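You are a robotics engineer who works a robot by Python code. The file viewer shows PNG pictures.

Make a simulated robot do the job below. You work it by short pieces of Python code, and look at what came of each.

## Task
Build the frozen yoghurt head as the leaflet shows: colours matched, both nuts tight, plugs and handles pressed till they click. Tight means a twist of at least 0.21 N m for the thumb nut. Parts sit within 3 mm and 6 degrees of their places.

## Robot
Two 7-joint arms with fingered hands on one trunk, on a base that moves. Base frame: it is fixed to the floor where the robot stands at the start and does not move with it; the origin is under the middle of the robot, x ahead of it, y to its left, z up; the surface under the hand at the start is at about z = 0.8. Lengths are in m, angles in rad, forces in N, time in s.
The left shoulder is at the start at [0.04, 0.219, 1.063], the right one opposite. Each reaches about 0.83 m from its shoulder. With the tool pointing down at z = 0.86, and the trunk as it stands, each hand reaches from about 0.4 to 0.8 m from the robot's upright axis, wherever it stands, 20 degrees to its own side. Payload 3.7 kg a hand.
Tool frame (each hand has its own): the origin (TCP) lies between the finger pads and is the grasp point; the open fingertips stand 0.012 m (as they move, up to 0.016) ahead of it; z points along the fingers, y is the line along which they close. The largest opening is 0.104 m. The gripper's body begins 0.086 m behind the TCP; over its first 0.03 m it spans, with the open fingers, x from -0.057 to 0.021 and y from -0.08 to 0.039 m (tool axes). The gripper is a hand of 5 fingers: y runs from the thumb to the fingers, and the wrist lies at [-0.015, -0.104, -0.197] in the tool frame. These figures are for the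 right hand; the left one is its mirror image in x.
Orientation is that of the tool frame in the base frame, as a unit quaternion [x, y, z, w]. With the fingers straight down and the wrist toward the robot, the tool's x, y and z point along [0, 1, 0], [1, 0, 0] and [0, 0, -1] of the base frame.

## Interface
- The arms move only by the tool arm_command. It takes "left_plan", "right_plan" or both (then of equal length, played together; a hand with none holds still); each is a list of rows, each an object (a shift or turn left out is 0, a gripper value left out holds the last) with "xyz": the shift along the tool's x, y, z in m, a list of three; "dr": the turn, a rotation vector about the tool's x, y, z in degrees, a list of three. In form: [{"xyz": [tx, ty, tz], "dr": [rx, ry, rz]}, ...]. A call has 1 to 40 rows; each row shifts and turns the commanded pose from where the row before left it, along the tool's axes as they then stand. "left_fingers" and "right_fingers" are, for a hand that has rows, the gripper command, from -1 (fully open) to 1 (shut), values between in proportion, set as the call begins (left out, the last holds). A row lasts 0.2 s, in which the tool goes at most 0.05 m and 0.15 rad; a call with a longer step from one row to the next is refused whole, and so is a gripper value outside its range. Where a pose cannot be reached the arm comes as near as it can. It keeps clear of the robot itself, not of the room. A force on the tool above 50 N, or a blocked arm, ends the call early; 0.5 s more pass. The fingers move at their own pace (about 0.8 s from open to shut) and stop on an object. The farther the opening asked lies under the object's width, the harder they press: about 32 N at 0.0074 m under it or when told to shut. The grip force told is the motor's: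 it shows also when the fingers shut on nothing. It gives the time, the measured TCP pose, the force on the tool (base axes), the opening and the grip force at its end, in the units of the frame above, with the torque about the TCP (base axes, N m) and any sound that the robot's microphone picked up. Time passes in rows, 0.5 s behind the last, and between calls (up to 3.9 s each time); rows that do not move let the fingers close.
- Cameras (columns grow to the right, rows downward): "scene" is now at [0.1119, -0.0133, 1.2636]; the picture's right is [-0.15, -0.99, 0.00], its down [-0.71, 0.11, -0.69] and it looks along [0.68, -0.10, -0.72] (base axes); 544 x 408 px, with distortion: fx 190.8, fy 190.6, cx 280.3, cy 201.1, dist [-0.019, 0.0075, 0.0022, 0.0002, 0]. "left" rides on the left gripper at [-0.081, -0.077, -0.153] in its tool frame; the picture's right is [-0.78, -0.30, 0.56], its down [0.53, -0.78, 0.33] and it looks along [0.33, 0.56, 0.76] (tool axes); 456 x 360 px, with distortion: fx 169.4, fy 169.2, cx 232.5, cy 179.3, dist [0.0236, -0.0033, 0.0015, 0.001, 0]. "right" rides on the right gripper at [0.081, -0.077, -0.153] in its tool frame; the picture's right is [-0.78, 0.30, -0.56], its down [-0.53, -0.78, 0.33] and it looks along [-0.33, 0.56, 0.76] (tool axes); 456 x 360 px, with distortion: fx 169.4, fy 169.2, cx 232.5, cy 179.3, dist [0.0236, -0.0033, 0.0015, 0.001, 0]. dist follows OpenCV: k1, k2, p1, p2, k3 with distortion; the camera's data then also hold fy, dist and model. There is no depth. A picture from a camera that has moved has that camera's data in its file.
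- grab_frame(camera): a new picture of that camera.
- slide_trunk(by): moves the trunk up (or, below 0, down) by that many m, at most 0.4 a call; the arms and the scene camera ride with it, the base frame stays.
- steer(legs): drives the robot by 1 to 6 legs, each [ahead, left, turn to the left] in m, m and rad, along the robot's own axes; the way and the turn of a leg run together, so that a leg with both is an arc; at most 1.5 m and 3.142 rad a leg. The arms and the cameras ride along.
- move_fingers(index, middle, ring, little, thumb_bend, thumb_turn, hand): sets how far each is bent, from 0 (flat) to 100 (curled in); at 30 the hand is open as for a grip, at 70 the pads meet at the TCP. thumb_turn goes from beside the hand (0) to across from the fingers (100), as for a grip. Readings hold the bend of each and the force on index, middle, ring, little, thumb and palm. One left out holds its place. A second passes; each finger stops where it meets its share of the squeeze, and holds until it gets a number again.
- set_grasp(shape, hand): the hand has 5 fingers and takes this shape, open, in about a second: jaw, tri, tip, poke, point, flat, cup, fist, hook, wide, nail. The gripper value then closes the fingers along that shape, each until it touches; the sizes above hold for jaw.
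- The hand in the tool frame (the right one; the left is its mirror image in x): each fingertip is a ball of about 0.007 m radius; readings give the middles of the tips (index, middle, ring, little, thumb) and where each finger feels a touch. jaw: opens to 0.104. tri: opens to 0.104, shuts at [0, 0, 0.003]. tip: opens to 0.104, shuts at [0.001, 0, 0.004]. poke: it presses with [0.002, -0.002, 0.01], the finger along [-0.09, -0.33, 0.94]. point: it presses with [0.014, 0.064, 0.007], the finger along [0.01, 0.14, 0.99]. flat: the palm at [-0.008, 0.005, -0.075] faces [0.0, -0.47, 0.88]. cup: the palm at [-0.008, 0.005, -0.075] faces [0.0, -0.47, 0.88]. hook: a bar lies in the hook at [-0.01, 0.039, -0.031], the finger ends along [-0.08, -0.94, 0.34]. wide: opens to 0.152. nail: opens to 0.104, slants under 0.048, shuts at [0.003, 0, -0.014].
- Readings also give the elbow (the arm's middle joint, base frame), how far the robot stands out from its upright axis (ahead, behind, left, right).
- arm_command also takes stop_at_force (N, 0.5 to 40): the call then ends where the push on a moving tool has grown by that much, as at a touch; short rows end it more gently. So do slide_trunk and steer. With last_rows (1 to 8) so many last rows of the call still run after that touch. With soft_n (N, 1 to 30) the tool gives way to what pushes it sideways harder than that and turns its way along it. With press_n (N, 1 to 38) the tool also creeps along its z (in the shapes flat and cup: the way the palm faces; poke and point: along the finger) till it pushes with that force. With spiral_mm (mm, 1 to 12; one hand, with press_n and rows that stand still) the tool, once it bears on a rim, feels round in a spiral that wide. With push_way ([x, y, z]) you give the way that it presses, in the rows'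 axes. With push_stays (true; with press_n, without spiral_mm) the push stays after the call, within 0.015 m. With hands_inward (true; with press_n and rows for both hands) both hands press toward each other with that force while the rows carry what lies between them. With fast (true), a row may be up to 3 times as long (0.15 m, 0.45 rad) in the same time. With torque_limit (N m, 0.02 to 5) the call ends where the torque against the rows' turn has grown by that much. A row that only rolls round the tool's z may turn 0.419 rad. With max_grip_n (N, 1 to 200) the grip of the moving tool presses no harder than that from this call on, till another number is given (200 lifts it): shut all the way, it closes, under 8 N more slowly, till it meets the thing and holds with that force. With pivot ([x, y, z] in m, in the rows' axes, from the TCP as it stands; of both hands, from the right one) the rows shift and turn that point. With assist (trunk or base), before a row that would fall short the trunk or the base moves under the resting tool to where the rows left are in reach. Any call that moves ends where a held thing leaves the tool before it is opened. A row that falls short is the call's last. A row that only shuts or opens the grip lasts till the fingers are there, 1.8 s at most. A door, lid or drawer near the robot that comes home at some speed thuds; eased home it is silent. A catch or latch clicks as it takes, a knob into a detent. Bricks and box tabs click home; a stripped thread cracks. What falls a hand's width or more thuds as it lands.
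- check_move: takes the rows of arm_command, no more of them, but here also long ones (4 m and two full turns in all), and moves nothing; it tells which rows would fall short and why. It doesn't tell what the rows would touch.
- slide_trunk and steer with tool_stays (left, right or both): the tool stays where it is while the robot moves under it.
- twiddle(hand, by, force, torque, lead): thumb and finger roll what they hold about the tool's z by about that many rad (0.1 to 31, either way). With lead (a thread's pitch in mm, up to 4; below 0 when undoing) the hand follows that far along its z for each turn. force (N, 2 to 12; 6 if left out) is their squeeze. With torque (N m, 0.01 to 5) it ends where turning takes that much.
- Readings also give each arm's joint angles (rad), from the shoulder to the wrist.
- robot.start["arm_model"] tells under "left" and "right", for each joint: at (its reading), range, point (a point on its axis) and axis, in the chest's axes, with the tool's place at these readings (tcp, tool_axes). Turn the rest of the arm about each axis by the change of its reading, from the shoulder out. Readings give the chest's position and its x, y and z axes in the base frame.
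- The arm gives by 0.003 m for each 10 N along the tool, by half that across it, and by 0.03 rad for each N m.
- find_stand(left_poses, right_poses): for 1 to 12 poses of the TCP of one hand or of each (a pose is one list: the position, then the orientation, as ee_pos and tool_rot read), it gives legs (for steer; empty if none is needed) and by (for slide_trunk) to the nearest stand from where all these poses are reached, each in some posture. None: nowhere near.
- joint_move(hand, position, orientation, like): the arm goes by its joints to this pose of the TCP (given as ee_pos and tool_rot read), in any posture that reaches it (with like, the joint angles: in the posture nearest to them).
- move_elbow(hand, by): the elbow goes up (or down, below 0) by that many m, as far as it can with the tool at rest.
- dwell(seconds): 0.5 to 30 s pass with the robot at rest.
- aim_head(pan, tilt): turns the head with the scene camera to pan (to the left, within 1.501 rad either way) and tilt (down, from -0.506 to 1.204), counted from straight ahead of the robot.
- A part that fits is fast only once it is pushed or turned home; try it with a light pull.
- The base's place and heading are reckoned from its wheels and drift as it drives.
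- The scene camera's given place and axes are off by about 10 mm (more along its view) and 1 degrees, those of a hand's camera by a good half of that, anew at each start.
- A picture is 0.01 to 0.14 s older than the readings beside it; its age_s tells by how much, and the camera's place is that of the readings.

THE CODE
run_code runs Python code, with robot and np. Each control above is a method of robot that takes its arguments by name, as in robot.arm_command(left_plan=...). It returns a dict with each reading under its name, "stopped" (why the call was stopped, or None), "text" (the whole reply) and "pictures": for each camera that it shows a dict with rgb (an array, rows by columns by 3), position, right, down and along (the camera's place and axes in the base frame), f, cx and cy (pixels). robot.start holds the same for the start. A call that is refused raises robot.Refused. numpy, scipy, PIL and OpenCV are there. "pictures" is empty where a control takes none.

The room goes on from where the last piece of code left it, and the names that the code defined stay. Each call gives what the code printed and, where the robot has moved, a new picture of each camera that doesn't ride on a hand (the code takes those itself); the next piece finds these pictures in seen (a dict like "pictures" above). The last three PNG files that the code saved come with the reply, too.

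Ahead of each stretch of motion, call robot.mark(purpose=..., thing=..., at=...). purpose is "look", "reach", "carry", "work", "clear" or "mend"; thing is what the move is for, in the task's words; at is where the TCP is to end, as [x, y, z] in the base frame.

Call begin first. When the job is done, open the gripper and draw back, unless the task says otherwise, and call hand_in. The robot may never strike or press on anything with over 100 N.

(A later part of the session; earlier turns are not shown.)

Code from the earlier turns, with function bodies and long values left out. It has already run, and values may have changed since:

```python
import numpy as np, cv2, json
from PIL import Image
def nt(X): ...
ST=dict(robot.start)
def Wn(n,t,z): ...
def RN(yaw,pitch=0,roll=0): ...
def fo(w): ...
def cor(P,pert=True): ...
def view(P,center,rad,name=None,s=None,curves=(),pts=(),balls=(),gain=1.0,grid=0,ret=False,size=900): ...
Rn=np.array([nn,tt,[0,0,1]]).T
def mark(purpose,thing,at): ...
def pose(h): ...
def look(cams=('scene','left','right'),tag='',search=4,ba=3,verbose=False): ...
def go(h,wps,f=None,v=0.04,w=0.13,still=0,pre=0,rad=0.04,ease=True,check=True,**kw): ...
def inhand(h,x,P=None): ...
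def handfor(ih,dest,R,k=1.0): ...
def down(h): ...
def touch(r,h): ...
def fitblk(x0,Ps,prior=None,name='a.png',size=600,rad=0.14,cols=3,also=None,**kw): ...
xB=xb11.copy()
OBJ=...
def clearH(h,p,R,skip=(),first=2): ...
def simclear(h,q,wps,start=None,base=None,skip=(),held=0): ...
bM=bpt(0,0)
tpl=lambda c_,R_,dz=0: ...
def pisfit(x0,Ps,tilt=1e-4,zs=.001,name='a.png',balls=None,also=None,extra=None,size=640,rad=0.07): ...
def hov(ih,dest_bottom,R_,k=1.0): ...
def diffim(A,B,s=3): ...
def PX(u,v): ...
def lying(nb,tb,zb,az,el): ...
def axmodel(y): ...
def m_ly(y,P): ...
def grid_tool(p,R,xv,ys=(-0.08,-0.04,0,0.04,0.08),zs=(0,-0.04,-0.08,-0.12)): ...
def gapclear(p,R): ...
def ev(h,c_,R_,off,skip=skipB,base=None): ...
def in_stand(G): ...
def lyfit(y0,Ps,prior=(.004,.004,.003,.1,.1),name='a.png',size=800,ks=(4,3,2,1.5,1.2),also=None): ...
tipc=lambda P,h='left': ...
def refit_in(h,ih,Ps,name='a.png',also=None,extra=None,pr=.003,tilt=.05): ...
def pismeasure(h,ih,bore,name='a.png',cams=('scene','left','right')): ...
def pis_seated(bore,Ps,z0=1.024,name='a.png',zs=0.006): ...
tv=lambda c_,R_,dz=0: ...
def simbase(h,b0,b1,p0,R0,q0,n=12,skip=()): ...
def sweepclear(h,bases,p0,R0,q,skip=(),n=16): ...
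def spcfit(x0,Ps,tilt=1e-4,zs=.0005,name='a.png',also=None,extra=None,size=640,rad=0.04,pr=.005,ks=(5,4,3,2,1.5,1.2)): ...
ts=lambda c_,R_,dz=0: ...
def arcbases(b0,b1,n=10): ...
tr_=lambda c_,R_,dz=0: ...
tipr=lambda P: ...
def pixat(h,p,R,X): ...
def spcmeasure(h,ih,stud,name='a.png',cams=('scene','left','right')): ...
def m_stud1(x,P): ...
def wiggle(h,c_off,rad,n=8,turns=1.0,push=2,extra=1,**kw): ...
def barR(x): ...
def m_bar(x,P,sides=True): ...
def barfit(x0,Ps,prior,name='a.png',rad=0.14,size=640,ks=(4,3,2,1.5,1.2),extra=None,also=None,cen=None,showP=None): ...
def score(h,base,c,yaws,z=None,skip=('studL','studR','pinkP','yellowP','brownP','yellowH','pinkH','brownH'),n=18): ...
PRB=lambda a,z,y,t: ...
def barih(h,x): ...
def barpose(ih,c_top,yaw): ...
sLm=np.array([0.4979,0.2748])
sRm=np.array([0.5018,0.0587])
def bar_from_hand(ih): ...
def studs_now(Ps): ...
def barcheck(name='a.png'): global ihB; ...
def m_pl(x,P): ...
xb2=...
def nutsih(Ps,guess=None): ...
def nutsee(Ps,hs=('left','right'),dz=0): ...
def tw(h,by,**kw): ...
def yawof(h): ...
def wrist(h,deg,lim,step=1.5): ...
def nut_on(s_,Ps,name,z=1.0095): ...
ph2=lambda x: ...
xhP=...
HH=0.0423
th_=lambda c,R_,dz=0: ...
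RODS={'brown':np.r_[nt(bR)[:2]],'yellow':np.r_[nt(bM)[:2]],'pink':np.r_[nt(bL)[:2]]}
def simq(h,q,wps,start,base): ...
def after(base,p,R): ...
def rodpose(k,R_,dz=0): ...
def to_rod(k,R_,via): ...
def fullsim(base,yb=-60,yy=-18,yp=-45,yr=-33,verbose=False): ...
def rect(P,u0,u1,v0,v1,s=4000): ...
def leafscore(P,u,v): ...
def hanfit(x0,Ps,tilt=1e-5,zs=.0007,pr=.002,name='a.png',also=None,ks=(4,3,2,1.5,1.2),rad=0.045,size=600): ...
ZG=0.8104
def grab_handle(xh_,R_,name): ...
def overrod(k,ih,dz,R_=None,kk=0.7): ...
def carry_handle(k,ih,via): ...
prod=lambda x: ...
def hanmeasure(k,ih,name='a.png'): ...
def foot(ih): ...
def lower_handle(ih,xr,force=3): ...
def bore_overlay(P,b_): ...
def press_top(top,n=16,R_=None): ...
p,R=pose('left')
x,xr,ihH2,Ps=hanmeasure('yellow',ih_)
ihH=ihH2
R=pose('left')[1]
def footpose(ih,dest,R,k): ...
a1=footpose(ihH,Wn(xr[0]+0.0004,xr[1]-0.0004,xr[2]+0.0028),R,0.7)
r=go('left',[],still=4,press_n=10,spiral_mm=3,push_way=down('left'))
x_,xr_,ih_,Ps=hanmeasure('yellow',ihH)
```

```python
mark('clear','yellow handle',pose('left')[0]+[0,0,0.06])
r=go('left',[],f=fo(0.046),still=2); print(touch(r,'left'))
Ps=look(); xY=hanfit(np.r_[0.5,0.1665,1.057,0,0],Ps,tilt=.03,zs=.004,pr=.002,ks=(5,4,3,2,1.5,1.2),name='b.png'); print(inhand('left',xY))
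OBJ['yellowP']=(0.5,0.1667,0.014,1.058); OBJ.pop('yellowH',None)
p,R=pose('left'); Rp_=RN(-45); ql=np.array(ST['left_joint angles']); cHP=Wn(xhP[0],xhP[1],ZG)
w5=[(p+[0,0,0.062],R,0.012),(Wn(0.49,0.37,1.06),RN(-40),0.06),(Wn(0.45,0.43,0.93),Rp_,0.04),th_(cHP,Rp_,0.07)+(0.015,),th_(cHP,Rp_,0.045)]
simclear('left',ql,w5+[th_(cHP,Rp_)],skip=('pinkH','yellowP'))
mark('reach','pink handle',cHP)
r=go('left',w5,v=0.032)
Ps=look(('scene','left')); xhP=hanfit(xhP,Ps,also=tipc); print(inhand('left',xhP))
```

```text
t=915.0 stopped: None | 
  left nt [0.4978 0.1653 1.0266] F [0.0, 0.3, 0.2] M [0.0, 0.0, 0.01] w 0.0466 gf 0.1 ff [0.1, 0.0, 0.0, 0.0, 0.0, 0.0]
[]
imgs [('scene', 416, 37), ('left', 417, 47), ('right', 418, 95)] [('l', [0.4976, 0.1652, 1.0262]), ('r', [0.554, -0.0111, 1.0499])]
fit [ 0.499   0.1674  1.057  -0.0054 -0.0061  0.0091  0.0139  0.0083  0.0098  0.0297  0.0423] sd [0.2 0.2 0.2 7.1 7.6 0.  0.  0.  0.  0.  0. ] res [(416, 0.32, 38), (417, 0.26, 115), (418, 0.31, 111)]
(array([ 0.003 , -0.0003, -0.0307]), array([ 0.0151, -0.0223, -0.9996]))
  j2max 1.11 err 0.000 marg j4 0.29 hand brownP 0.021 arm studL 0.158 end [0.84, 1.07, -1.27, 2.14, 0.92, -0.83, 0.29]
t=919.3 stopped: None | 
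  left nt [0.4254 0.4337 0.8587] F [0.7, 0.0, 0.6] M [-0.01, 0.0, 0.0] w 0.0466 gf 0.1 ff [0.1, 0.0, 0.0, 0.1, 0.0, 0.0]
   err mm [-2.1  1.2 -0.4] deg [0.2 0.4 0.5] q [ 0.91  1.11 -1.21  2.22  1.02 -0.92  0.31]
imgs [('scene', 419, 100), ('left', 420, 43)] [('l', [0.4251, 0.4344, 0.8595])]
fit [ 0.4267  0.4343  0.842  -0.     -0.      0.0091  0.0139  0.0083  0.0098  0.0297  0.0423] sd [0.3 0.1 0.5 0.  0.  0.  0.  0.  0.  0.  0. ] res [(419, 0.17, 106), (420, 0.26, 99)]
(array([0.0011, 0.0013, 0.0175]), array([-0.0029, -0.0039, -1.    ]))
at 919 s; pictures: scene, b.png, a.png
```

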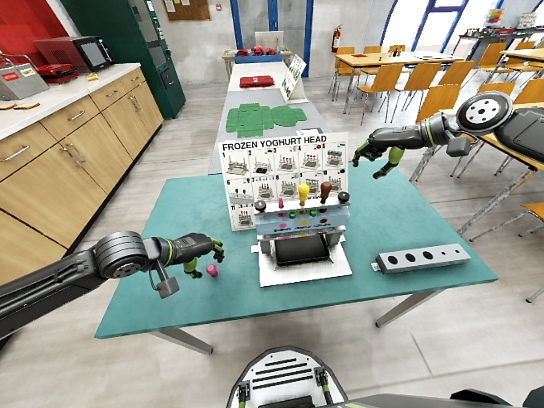

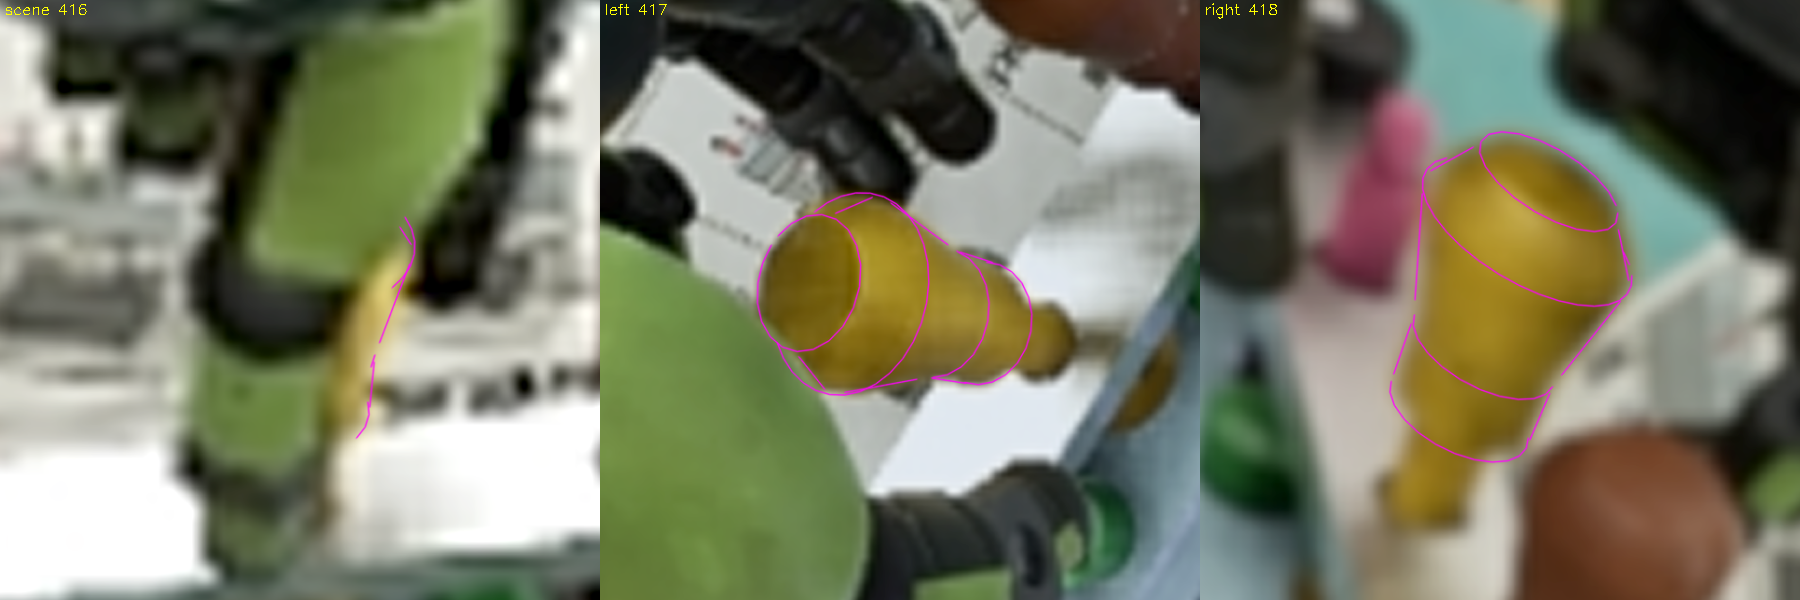

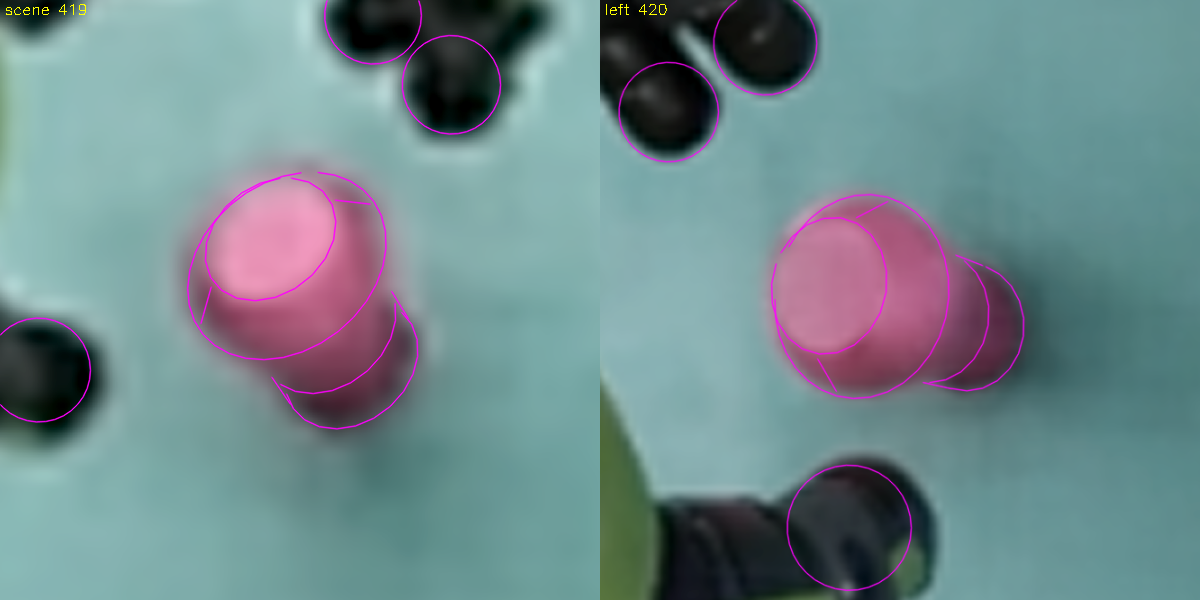

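```python
r=grab_handle(xhP,Rp_,'pink')
assert r['left_gripper_force']>8 and min(r['left_finger forces'][0],r['left_finger forces'][1])>2, 'check grip'
p,R=pose('left'); ihH=(np.array([0.0012,0.0,p[2]-0.8425]),np.array([0,0,-1.])); print(ihH)
r=carry_handle('pink',ihH,[(Wn(0.47,0.39,1.03),RN(-38),0.06)])
x,xr,ihH,Ps=hanmeasure('pink',ihH)
```

```text
t=920.9 stopped: None | 
  left nt [0.4266 0.432  0.8129] F [-0.6, 0.1, 1.1] M [0.06, 0.05, -0.01] w 0.0466 gf 0.1 ff [0.1, 0.0, 0.0, 0.0, 1.4, 0.0]
   err mm [-1.2 -2.7 -2. ] deg [-0.1 -0.2 -0.1] q [ 0.81  1.07 -1.25  2.14  0.9  -0.83  0.3 ]
t=923.3 stopped: None | 
  left nt [0.4262 0.4313 0.8125] F [-0.4, 0.4, 0.3] M [0.0, -0.02, 0.02] w 0.01 gf 11.5 ff [4.7, 7.5, 0.0, 0.0, 10.9, 0.1]
['left_touch: [[-0.0051, 0.0053, 0.0037], [0.0082, 0.0097, 0.004], -, -, [0.0008, -0.0088, 0.0033]]'] [[-0.0094, 0.0084, 0.0034], [0.0096, 0.0125, 0.0041], [0.0236, -0.0074, -0.0621], [0.0356, -0.007, -0.0676], [-0.0007, -0.0146, 0.0029]]
(array([ 0.0012,  0.    , -0.0301]), array([ 0.,  0., -1.]))
  j2max 1.09 err 0.000 marg j4 0.28 hand table 0.024 arm table 0.158 end [1.48, 0.27, -1.22, 1.85, 1.03, -1.55, 0.95]
t=926.8 stopped: None | 
  left nt [0.4996 0.2199 1.0437] F [-0.4, 0.1, 0.2] M [-0.01, 0.0, 0.01] w 0.0097 gf 15.9 ff [3.8, 11.7, 0.1, 0.1, 13.6, 0.0]
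   err mm [2.5 0.1 1. ] deg [0. 0. 0.] q [ 1.5   0.28 -1.22  1.86  1.05 -1.55  0.96]
['left_touch: [[-0.0043, 0.0034, 0.0027], [0.0079, 0.0096, 0.0043], -, -, [0.0009, -0.0078, 0.0032]]']
imgs [('scene', 421, 49), ('left', 422, 68), ('right', 423, 110)] [('l', [0.5, 0.2199, 1.0437]), ('r', [0.5539, -0.0108, 1.05])]
fit [ 0.5021  0.2215  1.0734  0.0162 -0.0277  0.0091  0.0139  0.0083  0.0098  0.0297  0.0423] sd [ 0.3  0.3  0.3 18.1 14.3  0.   0.   0.   0.   0.   0. ] res [(421, 0.66, 37), (422, 0.35, 59), (423, 0.41, 57)]
fit [ 0.4986  0.2234  1.0246 -0.0002 -0.002   0.004   0.0105  0.0055  0.027 ] sd [0.2 0.2 0.4 7.6 7.4 0.  0.  0.  0. ] res [(421, 0.2, 48), (422, 0.28, 38), (423, 0.29, 67)]
foot - rod top mm [ 4.7 -1.3  6.6] tilt [ 0.0162 -0.0277] ih (array([ 0.0024,  0.0011, -0.0297]), array([-0.0281, -0.0181, -0.9994]))
at 927 s; pictures: scene, a.png
```

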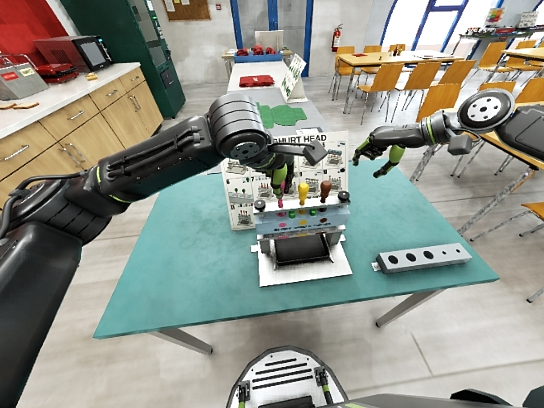

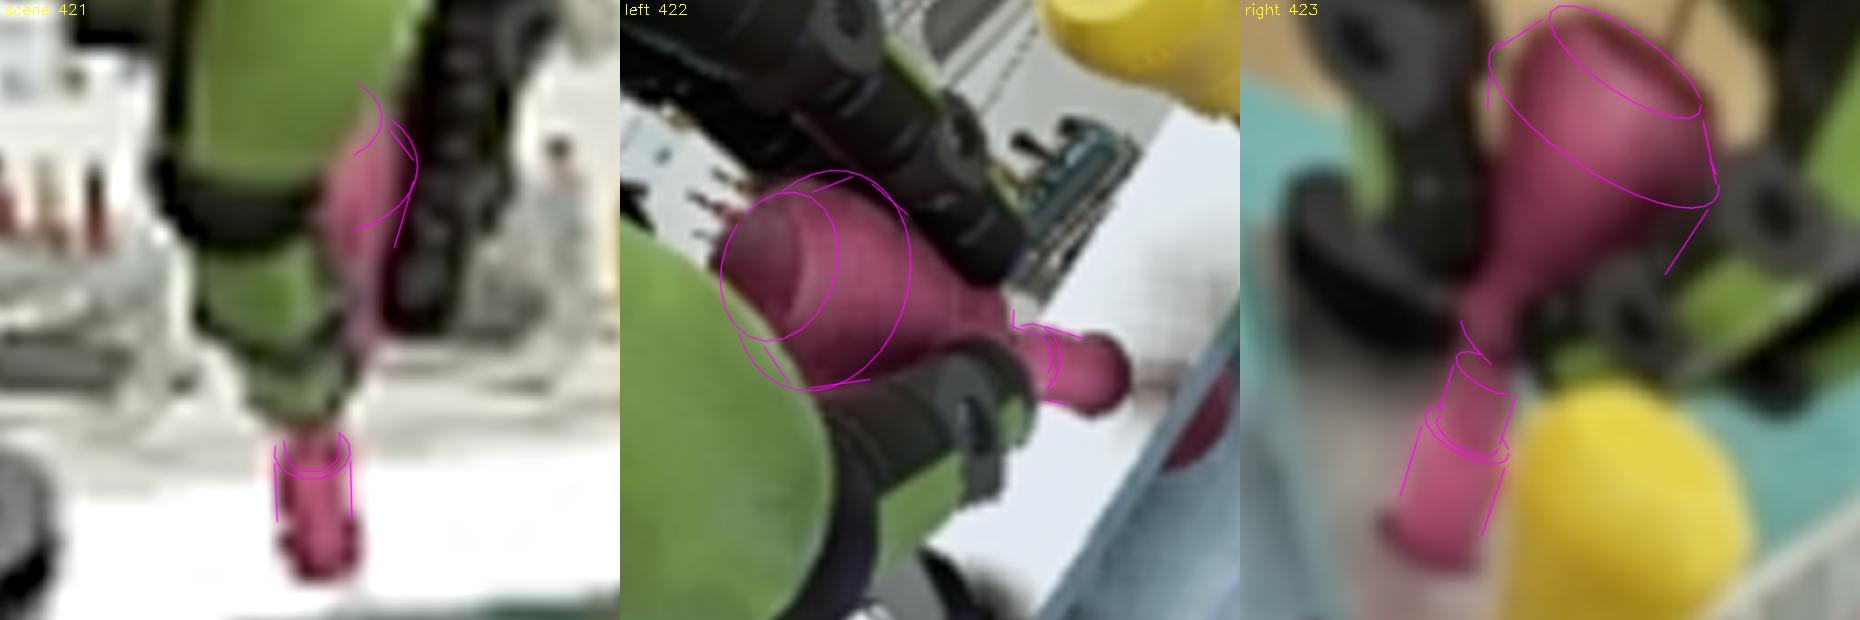

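```python
p,R=pose('left'); print(ST['left_fingertips'])
best=[]
for g in [(np.array([0.005,0.001,-0.030]),np.array([0.05,0,-1.])),(np.array([0.007,0.001,-0.030]),np.array([0.12,0,-1.])),(np.array([0.005,0.001,-0.032]),np.array([0.03,0.03,-1.]))]:
    c_=np.cross([0,0,1],Rn.T@R@(g[1]/np.linalg.norm(g[1])))
    x=hanfit(np.r_[nt(p+R@g[0]),c_[:2]],Ps,tilt=.12,zs=.003,pr=.004,name='abc'[len(best)]+'.png',ks=(4,3,2,1.5,1.2,1.2)); best.append(x); ih=inhand('left',x); print(ih,'foot in tool',ih[0]-ih[1]*HH,'foot-rod',np.round((foot(ih)-xr[:3])*1000,1))
```

```text
[[-0.0096, 0.0054, 0.0032], [0.0099, 0.0144, 0.0036], [0.0253, -0.0048, -0.0647], [0.0373, -0.0061, -0.071], [0.0004, -0.0128, 0.0023]]
fit [ 0.505   0.2249  1.0734 -0.0932  0.0445  0.0091  0.0139  0.0083  0.0098  0.0297  0.0423] sd [ 0.2  0.2  0.2 15.7 13.9  0.   0.   0.   0.   0.   0. ] res [(421, 0.21, 33), (422, 0.27, 65), (423, 0.27, 63)]
(array([ 0.0068,  0.0021, -0.0297]), array([ 0.1022, -0.0057, -0.9947])) foot in tool [0.0025 0.0023 0.0124] foot-rod [ 4.6 -2.5  6.7]
fit [ 0.5051  0.2251  1.0733 -0.1119  0.0475  0.0091  0.0139  0.0083  0.0098  0.0297  0.0423] sd [ 0.2  0.2  0.2 15.9 12.6  0.   0.   0.   0.   0.   0. ] res [(421, 0.19, 33), (422, 0.28, 64), (423, 0.28, 63)]
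(array([ 0.007 ,  0.002 , -0.0296]), array([ 0.1201, -0.0117, -0.9927])) foot in tool [0.0019 0.0025 0.0124] foot-rod [ 4.5 -3.   6.8]
fit [ 0.505   0.2249  1.0734 -0.0947  0.0489  0.0091  0.0139  0.0083  0.0098  0.0297  0.0423] sd [ 0.2  0.2  0.2 16.2 14.1  0.   0.   0.   0.   0.   0. ] res [(421, 0.2, 33), (422, 0.28, 65), (423, 0.31, 63)]
(array([ 0.0068,  0.0021, -0.0297]), array([ 0.1056, -0.0024, -0.9944])) foot in tool [0.0023 0.0022 0.0124] foot-rod [ 4.4 -2.5  6.8]
at 927 s; pictures: a.png, b.png, c.png
```

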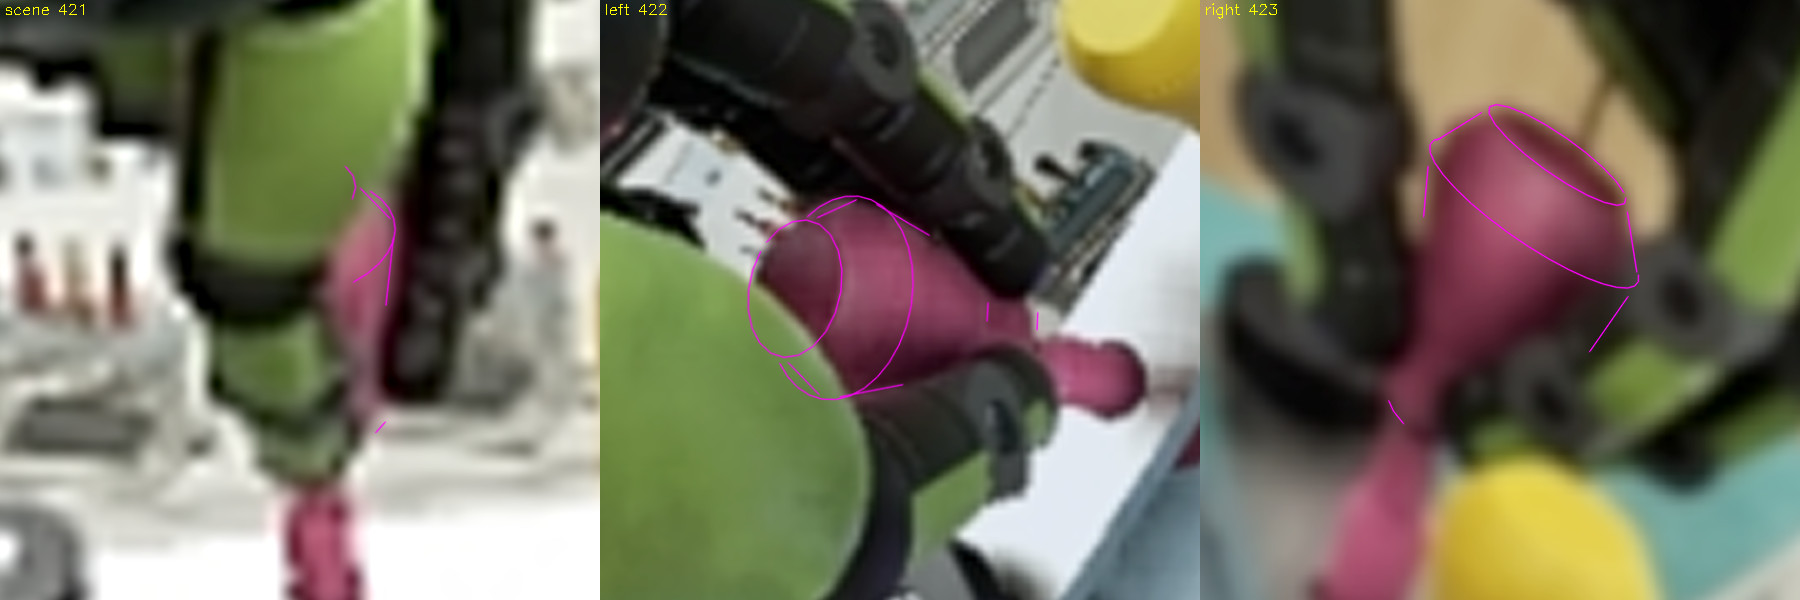

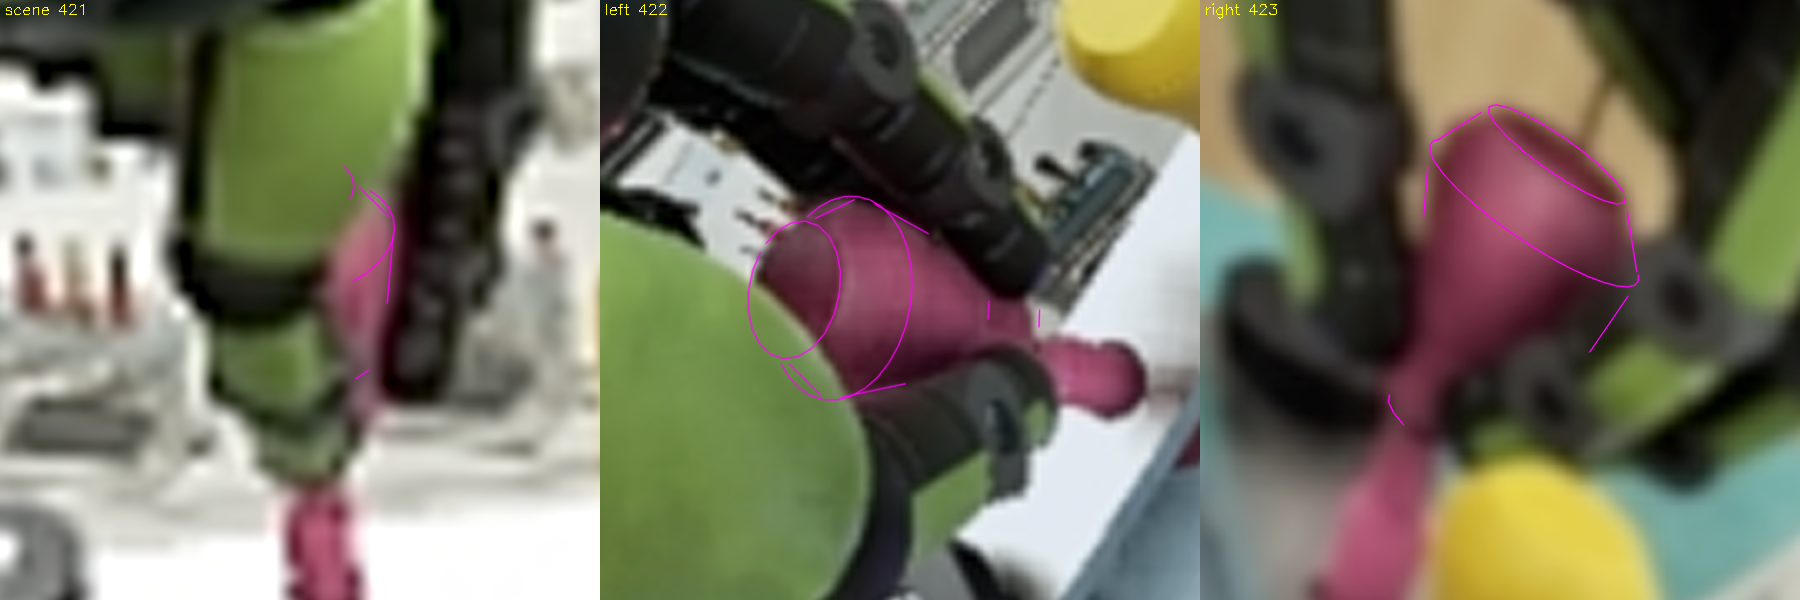

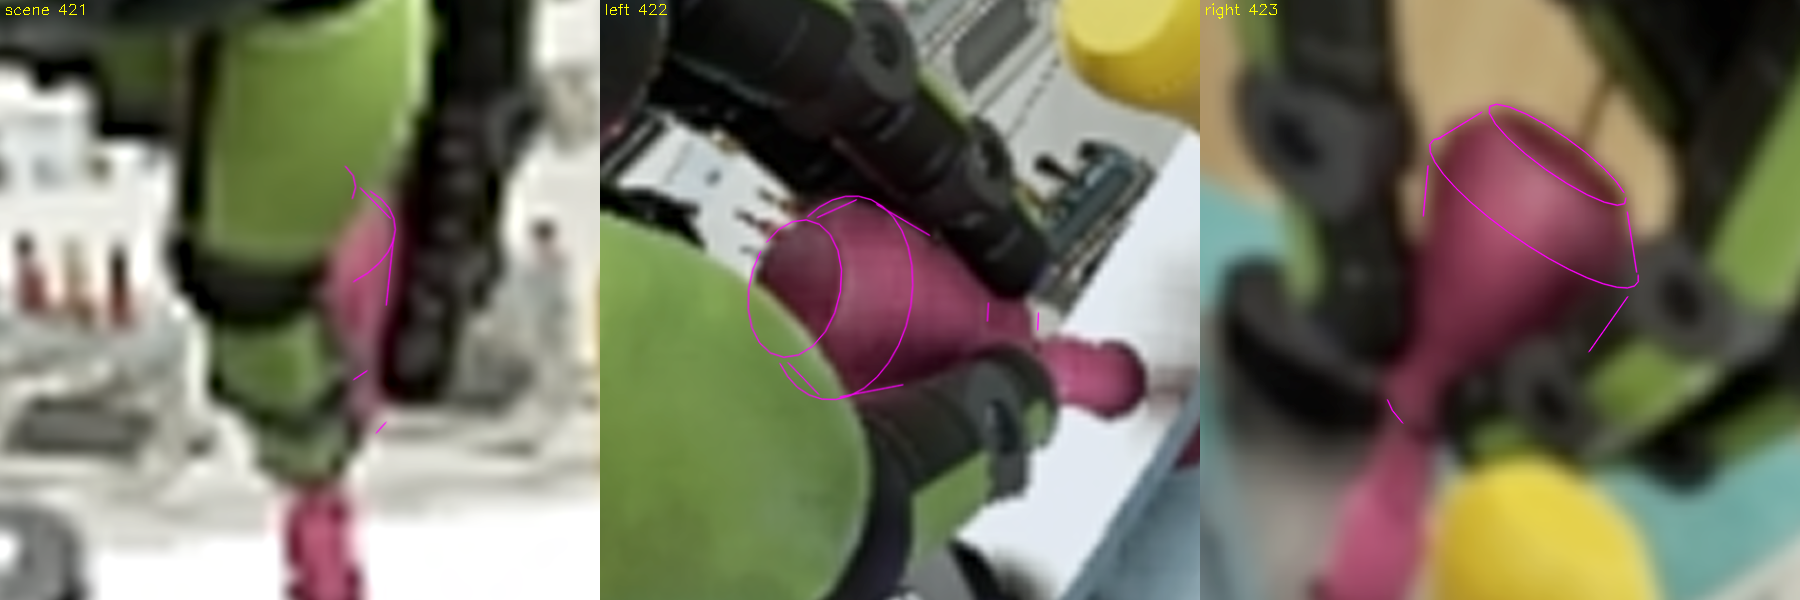

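```python
ihH=inhand('left',best[2]); R=pose('left')[1]
a1=footpose(ihH,Wn(xr[0],xr[1],xr[2]+0.004),R,0.9); print(clearH('left',a1[0]-[0,0,0.014],a1[1],('pinkP','pinkH')))
r=go('left',[a1],v=0.003,w=0.035); print(touch(r,'left'))
x,xr,ihH,Ps=hanmeasure('pink',ihH)
```

```text
(np.float64(0.01954896343281469), 'yellowP')
t=928.7 stopped: None | 
  left nt [0.4948 0.2219 1.0411] F [-0.3, 0.6, -0.5] M [0.0, 0.0, 0.01] w 0.0087 gf 15.7 ff [5.3, 13.6, 0.0, 0.1, 13.9, 0.0]
   err mm [-0.4  1.   0.8] deg [-0.1 -0.  -0.1] q [ 1.53  0.25 -1.26  1.88  1.02 -1.61  0.97]
['left_touch: [[-0.0032, 0.0048, 0.0034], [0.0082, 0.0094, 0.0039], -, -, [0.0023, -0.0095, 0.0034]]']
imgs [('scene', 424, 40), ('left', 425, 63), ('right', 426, 112)] [('l', [0.4946, 0.222, 1.0413]), ('r', [0.5535, -0.0111, 1.0498])]
fit [ 0.4972  0.2243  1.0714  0.0001 -0.015   0.0091  0.0139  0.0083  0.0098  0.0297  0.0423] sd [ 0.2  0.2  0.2 16.2 13.7  0.   0.   0.   0.   0.   0. ] res [(424, 0.15, 22), (425, 0.4, 63), (426, 0.3, 60)]
fit [0.4988 0.2237 1.025  0.0011 0.0003 0.004  0.0105 0.0055 0.027 ] sd [0.2 0.2 0.4 7.7 7.6 0.  0.  0.  0. ] res [(424, 0.13, 20), (425, 0.13, 31), (426, 0.16, 55)]
foot - rod top mm [-1.   0.6  4.2] tilt [ 0.0001 -0.015 ] ih (array([ 0.0061,  0.0011, -0.0297]), array([ 0.0883, -0.0151, -0.996 ]))
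at 929 s; pictures: scene, a.png
```

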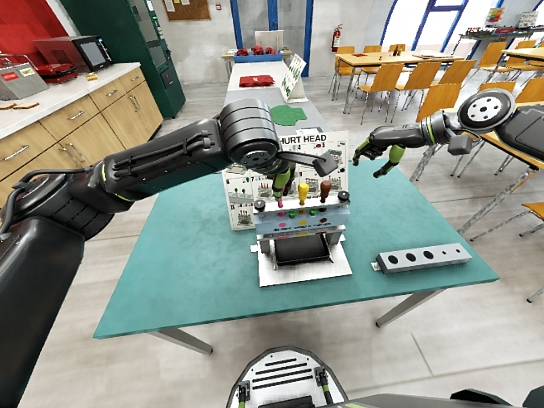

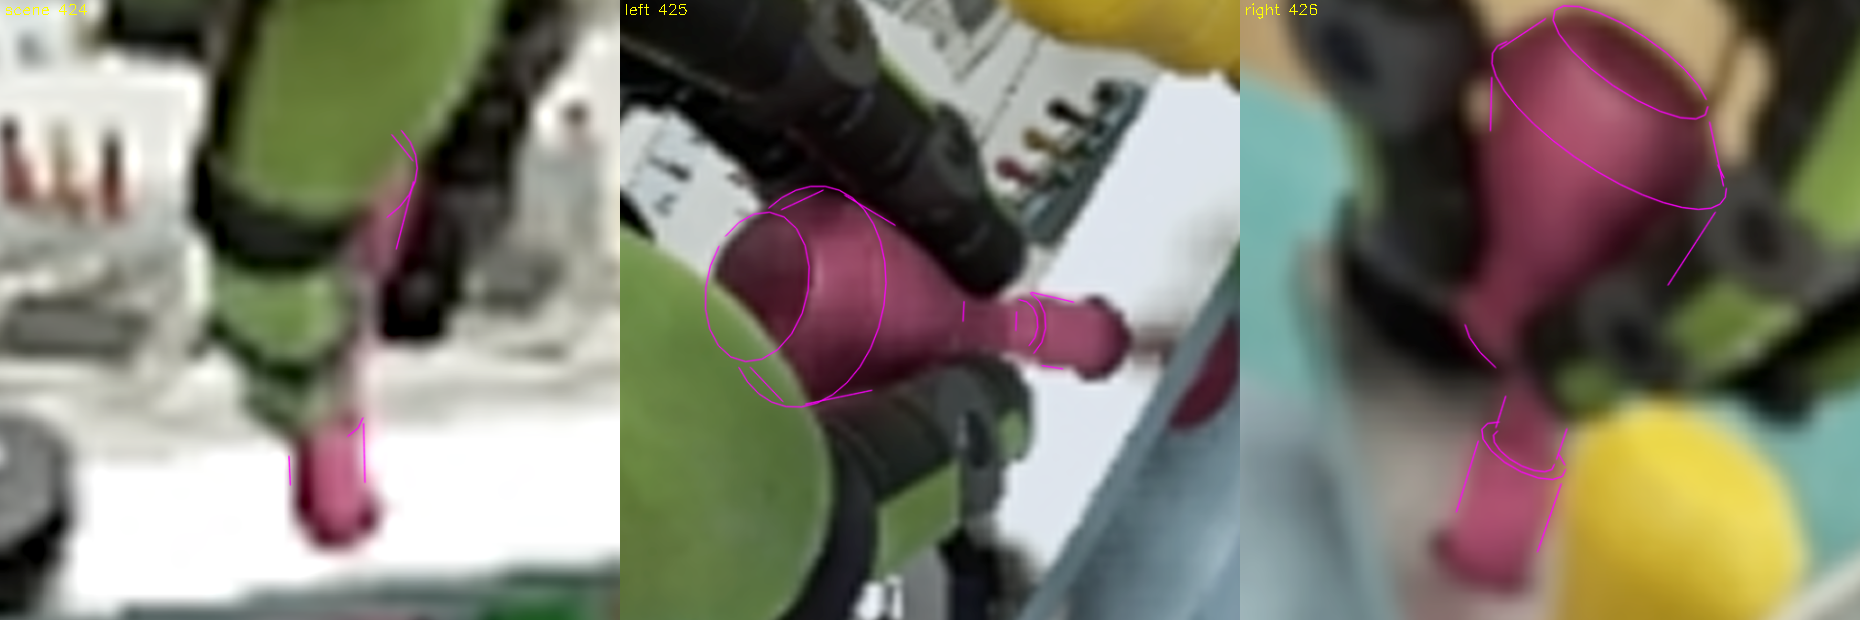

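```python
aim=xr.copy(); aim[0]+=0.0008; aim[1]-=0.0009
r=lower_handle(ihH,aim,force=3)
mark('work','pink handle',pose('left')[0]-[0,0,0.01])
if not r.get('heard'):
    kw=dict(spiral_mm=3) if (foot(ihH)-xr[:3])[2]>-0.003 else {}
    r=go('left',[],still=4 if kw else 6,press_n=10,push_way=down('left'),**kw); print(touch(r,'left'),r.get('heard'),'foot - rod top mm',np.round((foot(ihH)-xr[:3])*1000,1))
x_,xr_,ih_,Ps=hanmeasure('pink',ihH); print('top z',x_[2])
```

```text
t=930.1 stopped: stopped in row 5 (left hand): the force on the tool changed by as much as was asked; the commanded pose now lies on the row's line, as far along as the tool got | 
  left nt [0.4984 0.2193 1.0391] F [-0.4, 0.2, 0.3] M [0.02, -0.02, -0.01] w 0.009 gf 16.0 ff [5.4, 14.1, 0.1, 0.0, 14.6, 0.0]
   err mm [ 2.  -1.2 14.4] deg [ 0.   0.1 -0. ] q [ 1.52  0.24 -1.26  1.87  1.01 -1.6   0.96]
['left_touch: [[-0.0031, 0.0043, 0.0032], [0.0074, 0.0087, 0.0024], -, -, [0.0016, -0.0089, 0.0033]]'] None foot - rod top mm [ 2.  -1.2  1.9]
t=933.7 stopped: stopped in row 4 (left hand): it sank and bears again, or is held from two sides; the commanded pose is now the measured one | the left tool went since the first touch: [-0.0005, -0.0004, -0.0123] / heard: snap
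  left nt [0.4967 0.2183 1.0249] F [-0.5, 0.1, 2.6] M [-0.01, 0.01, -0.04] w 0.0106 gf 16.4 ff [1.7, 14.2, 0.0, 0.0, 16.0, 0.1]
['left_touch: [[-0.0043, 0.0035, 0.0032], [0.0096, 0.009, 0.0031], -, -, [0.0007, -0.0077, 0.0025]]'] snap foot - rod top mm [  1.1  -3.1 -12.3]
imgs [('scene', 427, 42), ('left', 428, 57), ('right', 429, 111)] [('l', [0.4967, 0.219, 1.0251]), ('r', [0.5537, -0.011, 1.0496])]
fit [ 0.4986  0.221   1.0568  0.0062 -0.0526  0.0091  0.0139  0.0083  0.0098  0.0297  0.0423] sd [ 0.3  0.3  0.3 18.5 15.2  0.   0.   0.   0.   0.   0. ] res [(427, 0.42, 25), (428, 0.38, 58), (429, 0.52, 67)]
fit [ 0.4994  0.2229  1.024   0.0014 -0.0001  0.004   0.0105  0.0055  0.027 ] sd [0.4 0.5 1.  7.9 7.9 0.  0.  0.  0. ] res [(427, None, 0), (428, 0.18, 4), (429, 0.07, 11)]
foot - rod top mm [ 1.4 -1.7 -9.4] tilt [ 0.0062 -0.0526] ih (array([ 0.0056,  0.0008, -0.0313]), array([ 0.063 , -0.0397, -0.9972]))
top z 1.0568092651493408
at 934 s; pictures: scene, a.png
```

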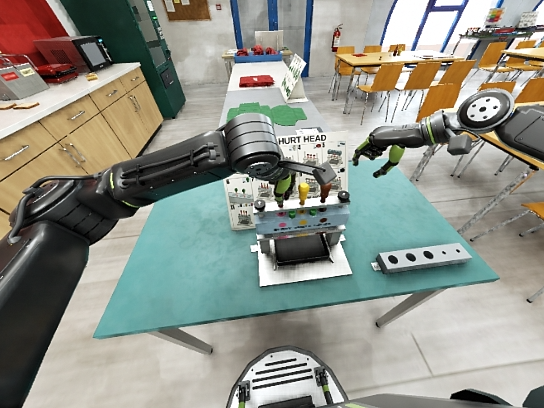

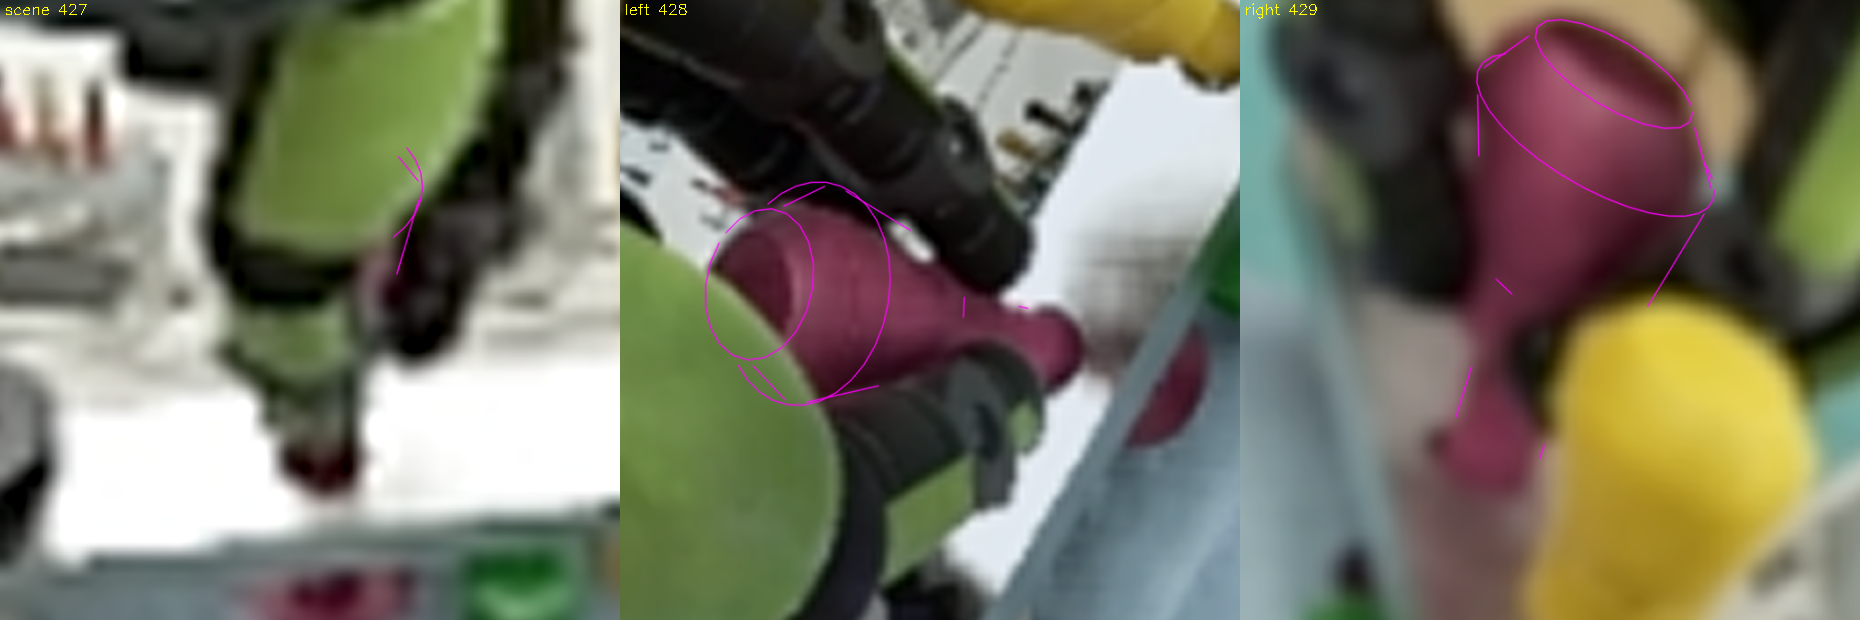

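```python
mark('clear','pink handle',Wn(0.40,0.42,1.05))
r=go('left',[],f=fo(0.048),still=2); print(touch(r,'left'))
p,R=pose('left'); OBJ['pinkP']=(0.4988,0.2225,0.014,1.058); OBJ.pop('pinkH',None)
FL=(Wn(0.44,0.40,1.0),RN(-60,20))
w6=[(p+[0,0,0.064],R,0.012),(Wn(0.47,0.35,1.085),RN(-45,8),0.05),FL]
simclear('left',np.array(ST['left_joint angles']),w6,skip=('pinkP',)); print(pixat('left',*FL,bM+[0,0,0.05]))
r=go('left',w6,v=0.03)
Ps=look()
for k,nm in(('pink','a.png'),('yellow','b.png'),('brown','c.png')):
    hanfit(np.r_[RODS[k],1.057,0,0],Ps,tilt=.04,zs=.004,pr=.003,ks=(4,3,2,1.5,1.2),name=nm,size=480)
```

```text
t=935.2 stopped: None | 
  left nt [0.4967 0.2191 1.0249] F [-0.4, 0.5, 0.3] M [-0.03, -0.01, 0.02] w 0.0482 gf 0.1 ff [0.1, 0.1, 0.1, 0.0, 0.0, 0.0]
[]
  j2max 1.16 err 0.000 marg j4 0.28 hand yellowP 0.018 arm yellowP 0.156 end [0.92, 1.16, -0.86, 2.23, 1.58, -0.82, -0.16]
(array([241.,  98.]), 0.355)
t=938.3 stopped: None | 
  left nt [0.4406 0.3999 0.9987] F [-0.3, 0.9, 0.0] M [0.0, -0.01, 0.02] w 0.0482 gf 0.0 ff [0.0, 0.0, 0.0, 0.0, 0.0, 0.0]
   err mm [ 1.2 -0.3 -2.6] deg [-0.  -0.1 -0. ] q [ 0.91  1.17 -0.86  2.24  1.57 -0.81 -0.15]
imgs [('scene', 430, 103), ('left', 431, 43), ('right', 432, 109)] [('l', [0.4403, 0.3994, 0.9983]), ('r', [0.5537, -0.0104, 1.0498])]
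fit [0.499  0.2218 1.0572 0.0095 0.0045 0.0091 0.0139 0.0083 0.0098 0.0297 0.0423] sd [0.2 0.2 0.1 8.6 7.9 0.  0.  0.  0.  0.  0. ] res [(430, 0.16, 125), (431, 0.22, 121), (432, 0.28, 107)]
fit [ 0.4987  0.1658  1.0575 -0.0019 -0.0328  0.0091  0.0139  0.0083  0.0098  0.0297  0.0423] sd [0.2 0.2 0.1 9.3 7.6 0.  0.  0.  0.  0.  0. ] res [(430, 0.17, 124), (431, 0.39, 120), (432, 0.45, 120)]
fit [ 0.5002  0.1114  1.0575 -0.002  -0.0004  0.0091  0.0139  0.0083  0.0098  0.0297  0.0423] sd [0.2 0.2 0.1 8.5 7.9 0.  0.  0.  0.  0.  0. ] res [(430, 0.13, 123), (431, 0.29, 122), (432, 0.37, 114)]
at 938 s; pictures: scene, a.png, b.png, c.png
```

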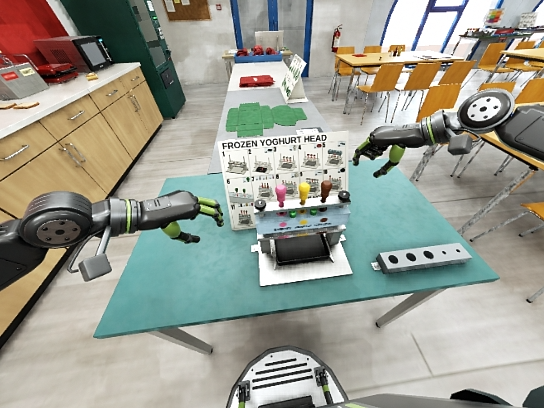

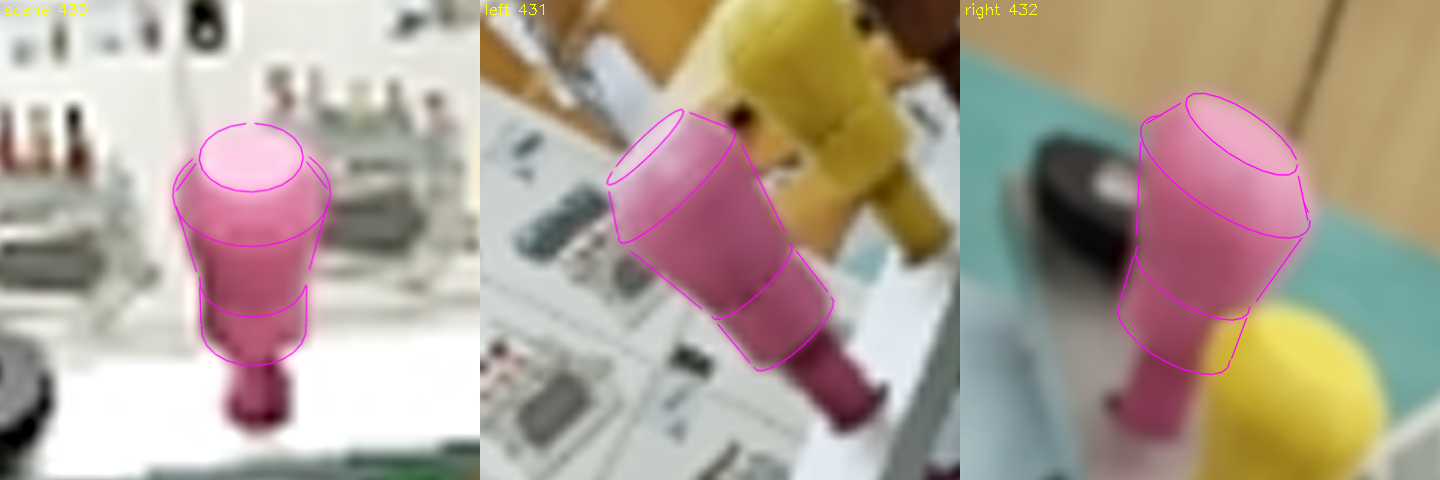

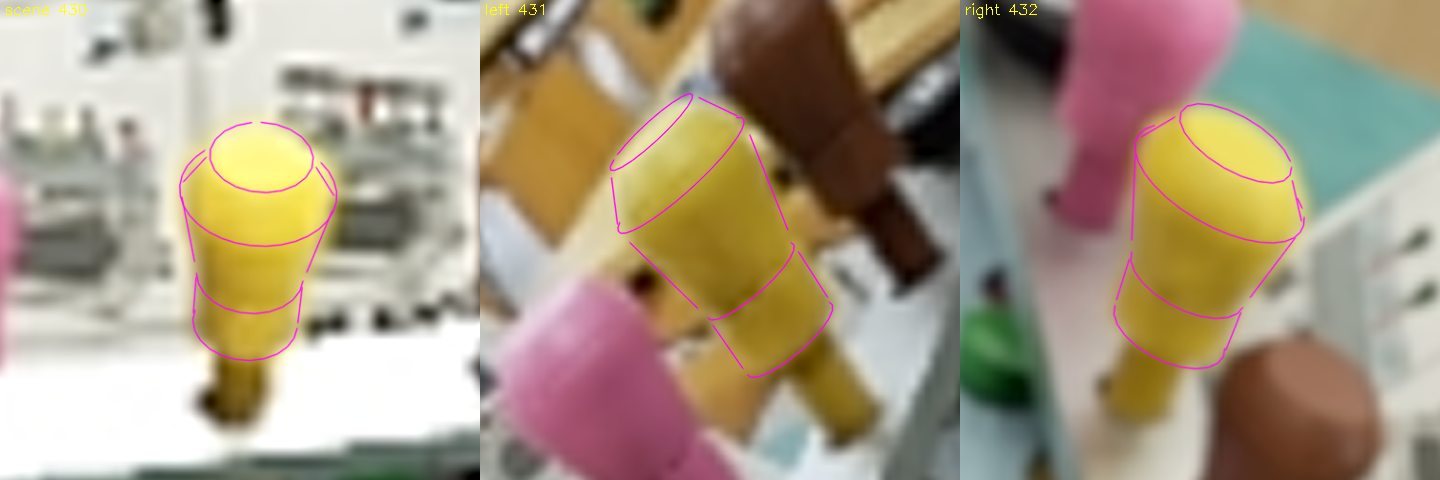

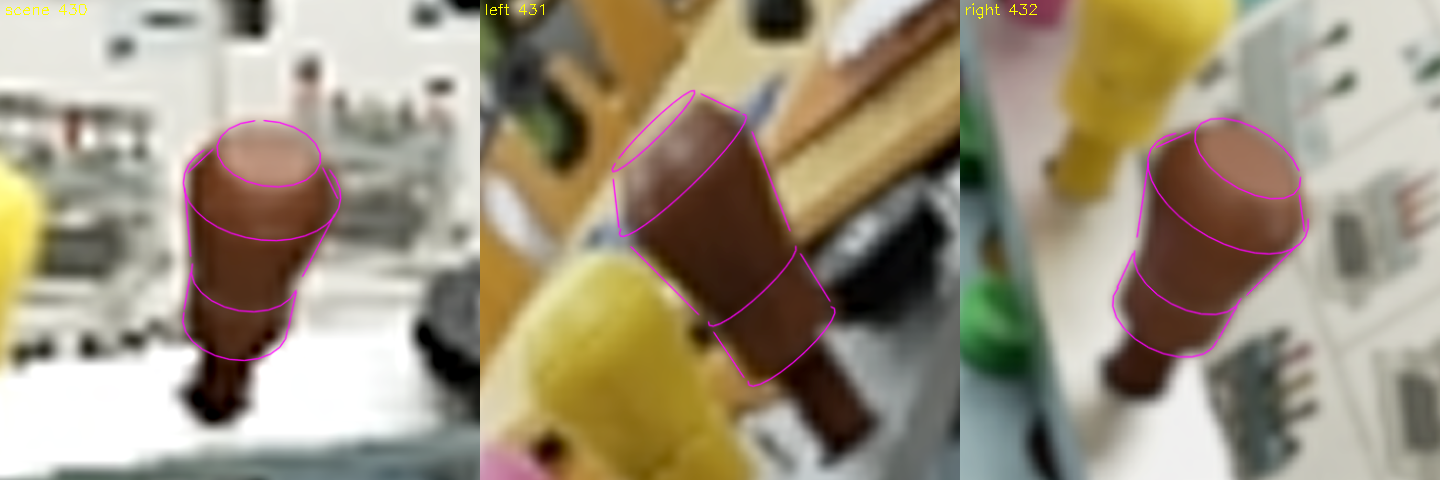

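```python
c=Wn(0.48,0.167,0.94)
ims=[view(P,c,int(P['f']*0.17/np.linalg.norm(cor(P)['position']-c)*(1.0 if P['cam']=='scene' else 1.15)),size=800,gain=1.15) for P in Ps]
Image.fromarray(np.hstack([cv2.resize(im,(660,660)) for im in ims])).save('a.png')
xL_=nut_on(sLm,Ps,'b.png'); xR_=nut_on(sRm,Ps,'c.png')
xb3=barfit(xb2,Ps,PRB(.001,.002,.015,.02),name=None,ks=(2,1.5,1.2)); xk=fitblk(xB,Ps,prior=[.002,.002,.002,.004,.004,.004],name=None)
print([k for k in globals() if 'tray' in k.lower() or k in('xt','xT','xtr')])
```

```text
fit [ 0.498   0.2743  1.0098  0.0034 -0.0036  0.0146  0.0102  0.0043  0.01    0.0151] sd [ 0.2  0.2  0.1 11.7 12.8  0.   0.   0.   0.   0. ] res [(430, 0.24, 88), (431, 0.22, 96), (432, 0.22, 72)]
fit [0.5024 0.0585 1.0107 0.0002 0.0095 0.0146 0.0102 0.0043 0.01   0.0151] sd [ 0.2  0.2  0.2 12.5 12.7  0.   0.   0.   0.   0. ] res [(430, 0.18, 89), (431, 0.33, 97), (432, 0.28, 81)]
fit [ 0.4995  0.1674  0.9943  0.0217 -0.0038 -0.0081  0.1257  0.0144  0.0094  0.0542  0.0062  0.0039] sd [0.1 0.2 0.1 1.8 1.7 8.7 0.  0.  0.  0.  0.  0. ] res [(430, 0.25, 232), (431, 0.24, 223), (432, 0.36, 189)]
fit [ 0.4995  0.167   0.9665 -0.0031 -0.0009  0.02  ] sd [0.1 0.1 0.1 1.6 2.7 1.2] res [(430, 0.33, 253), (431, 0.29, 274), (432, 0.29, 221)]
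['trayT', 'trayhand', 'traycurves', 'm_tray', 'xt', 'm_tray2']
at 938 s; pictures: a.png, b.png, c.png
```

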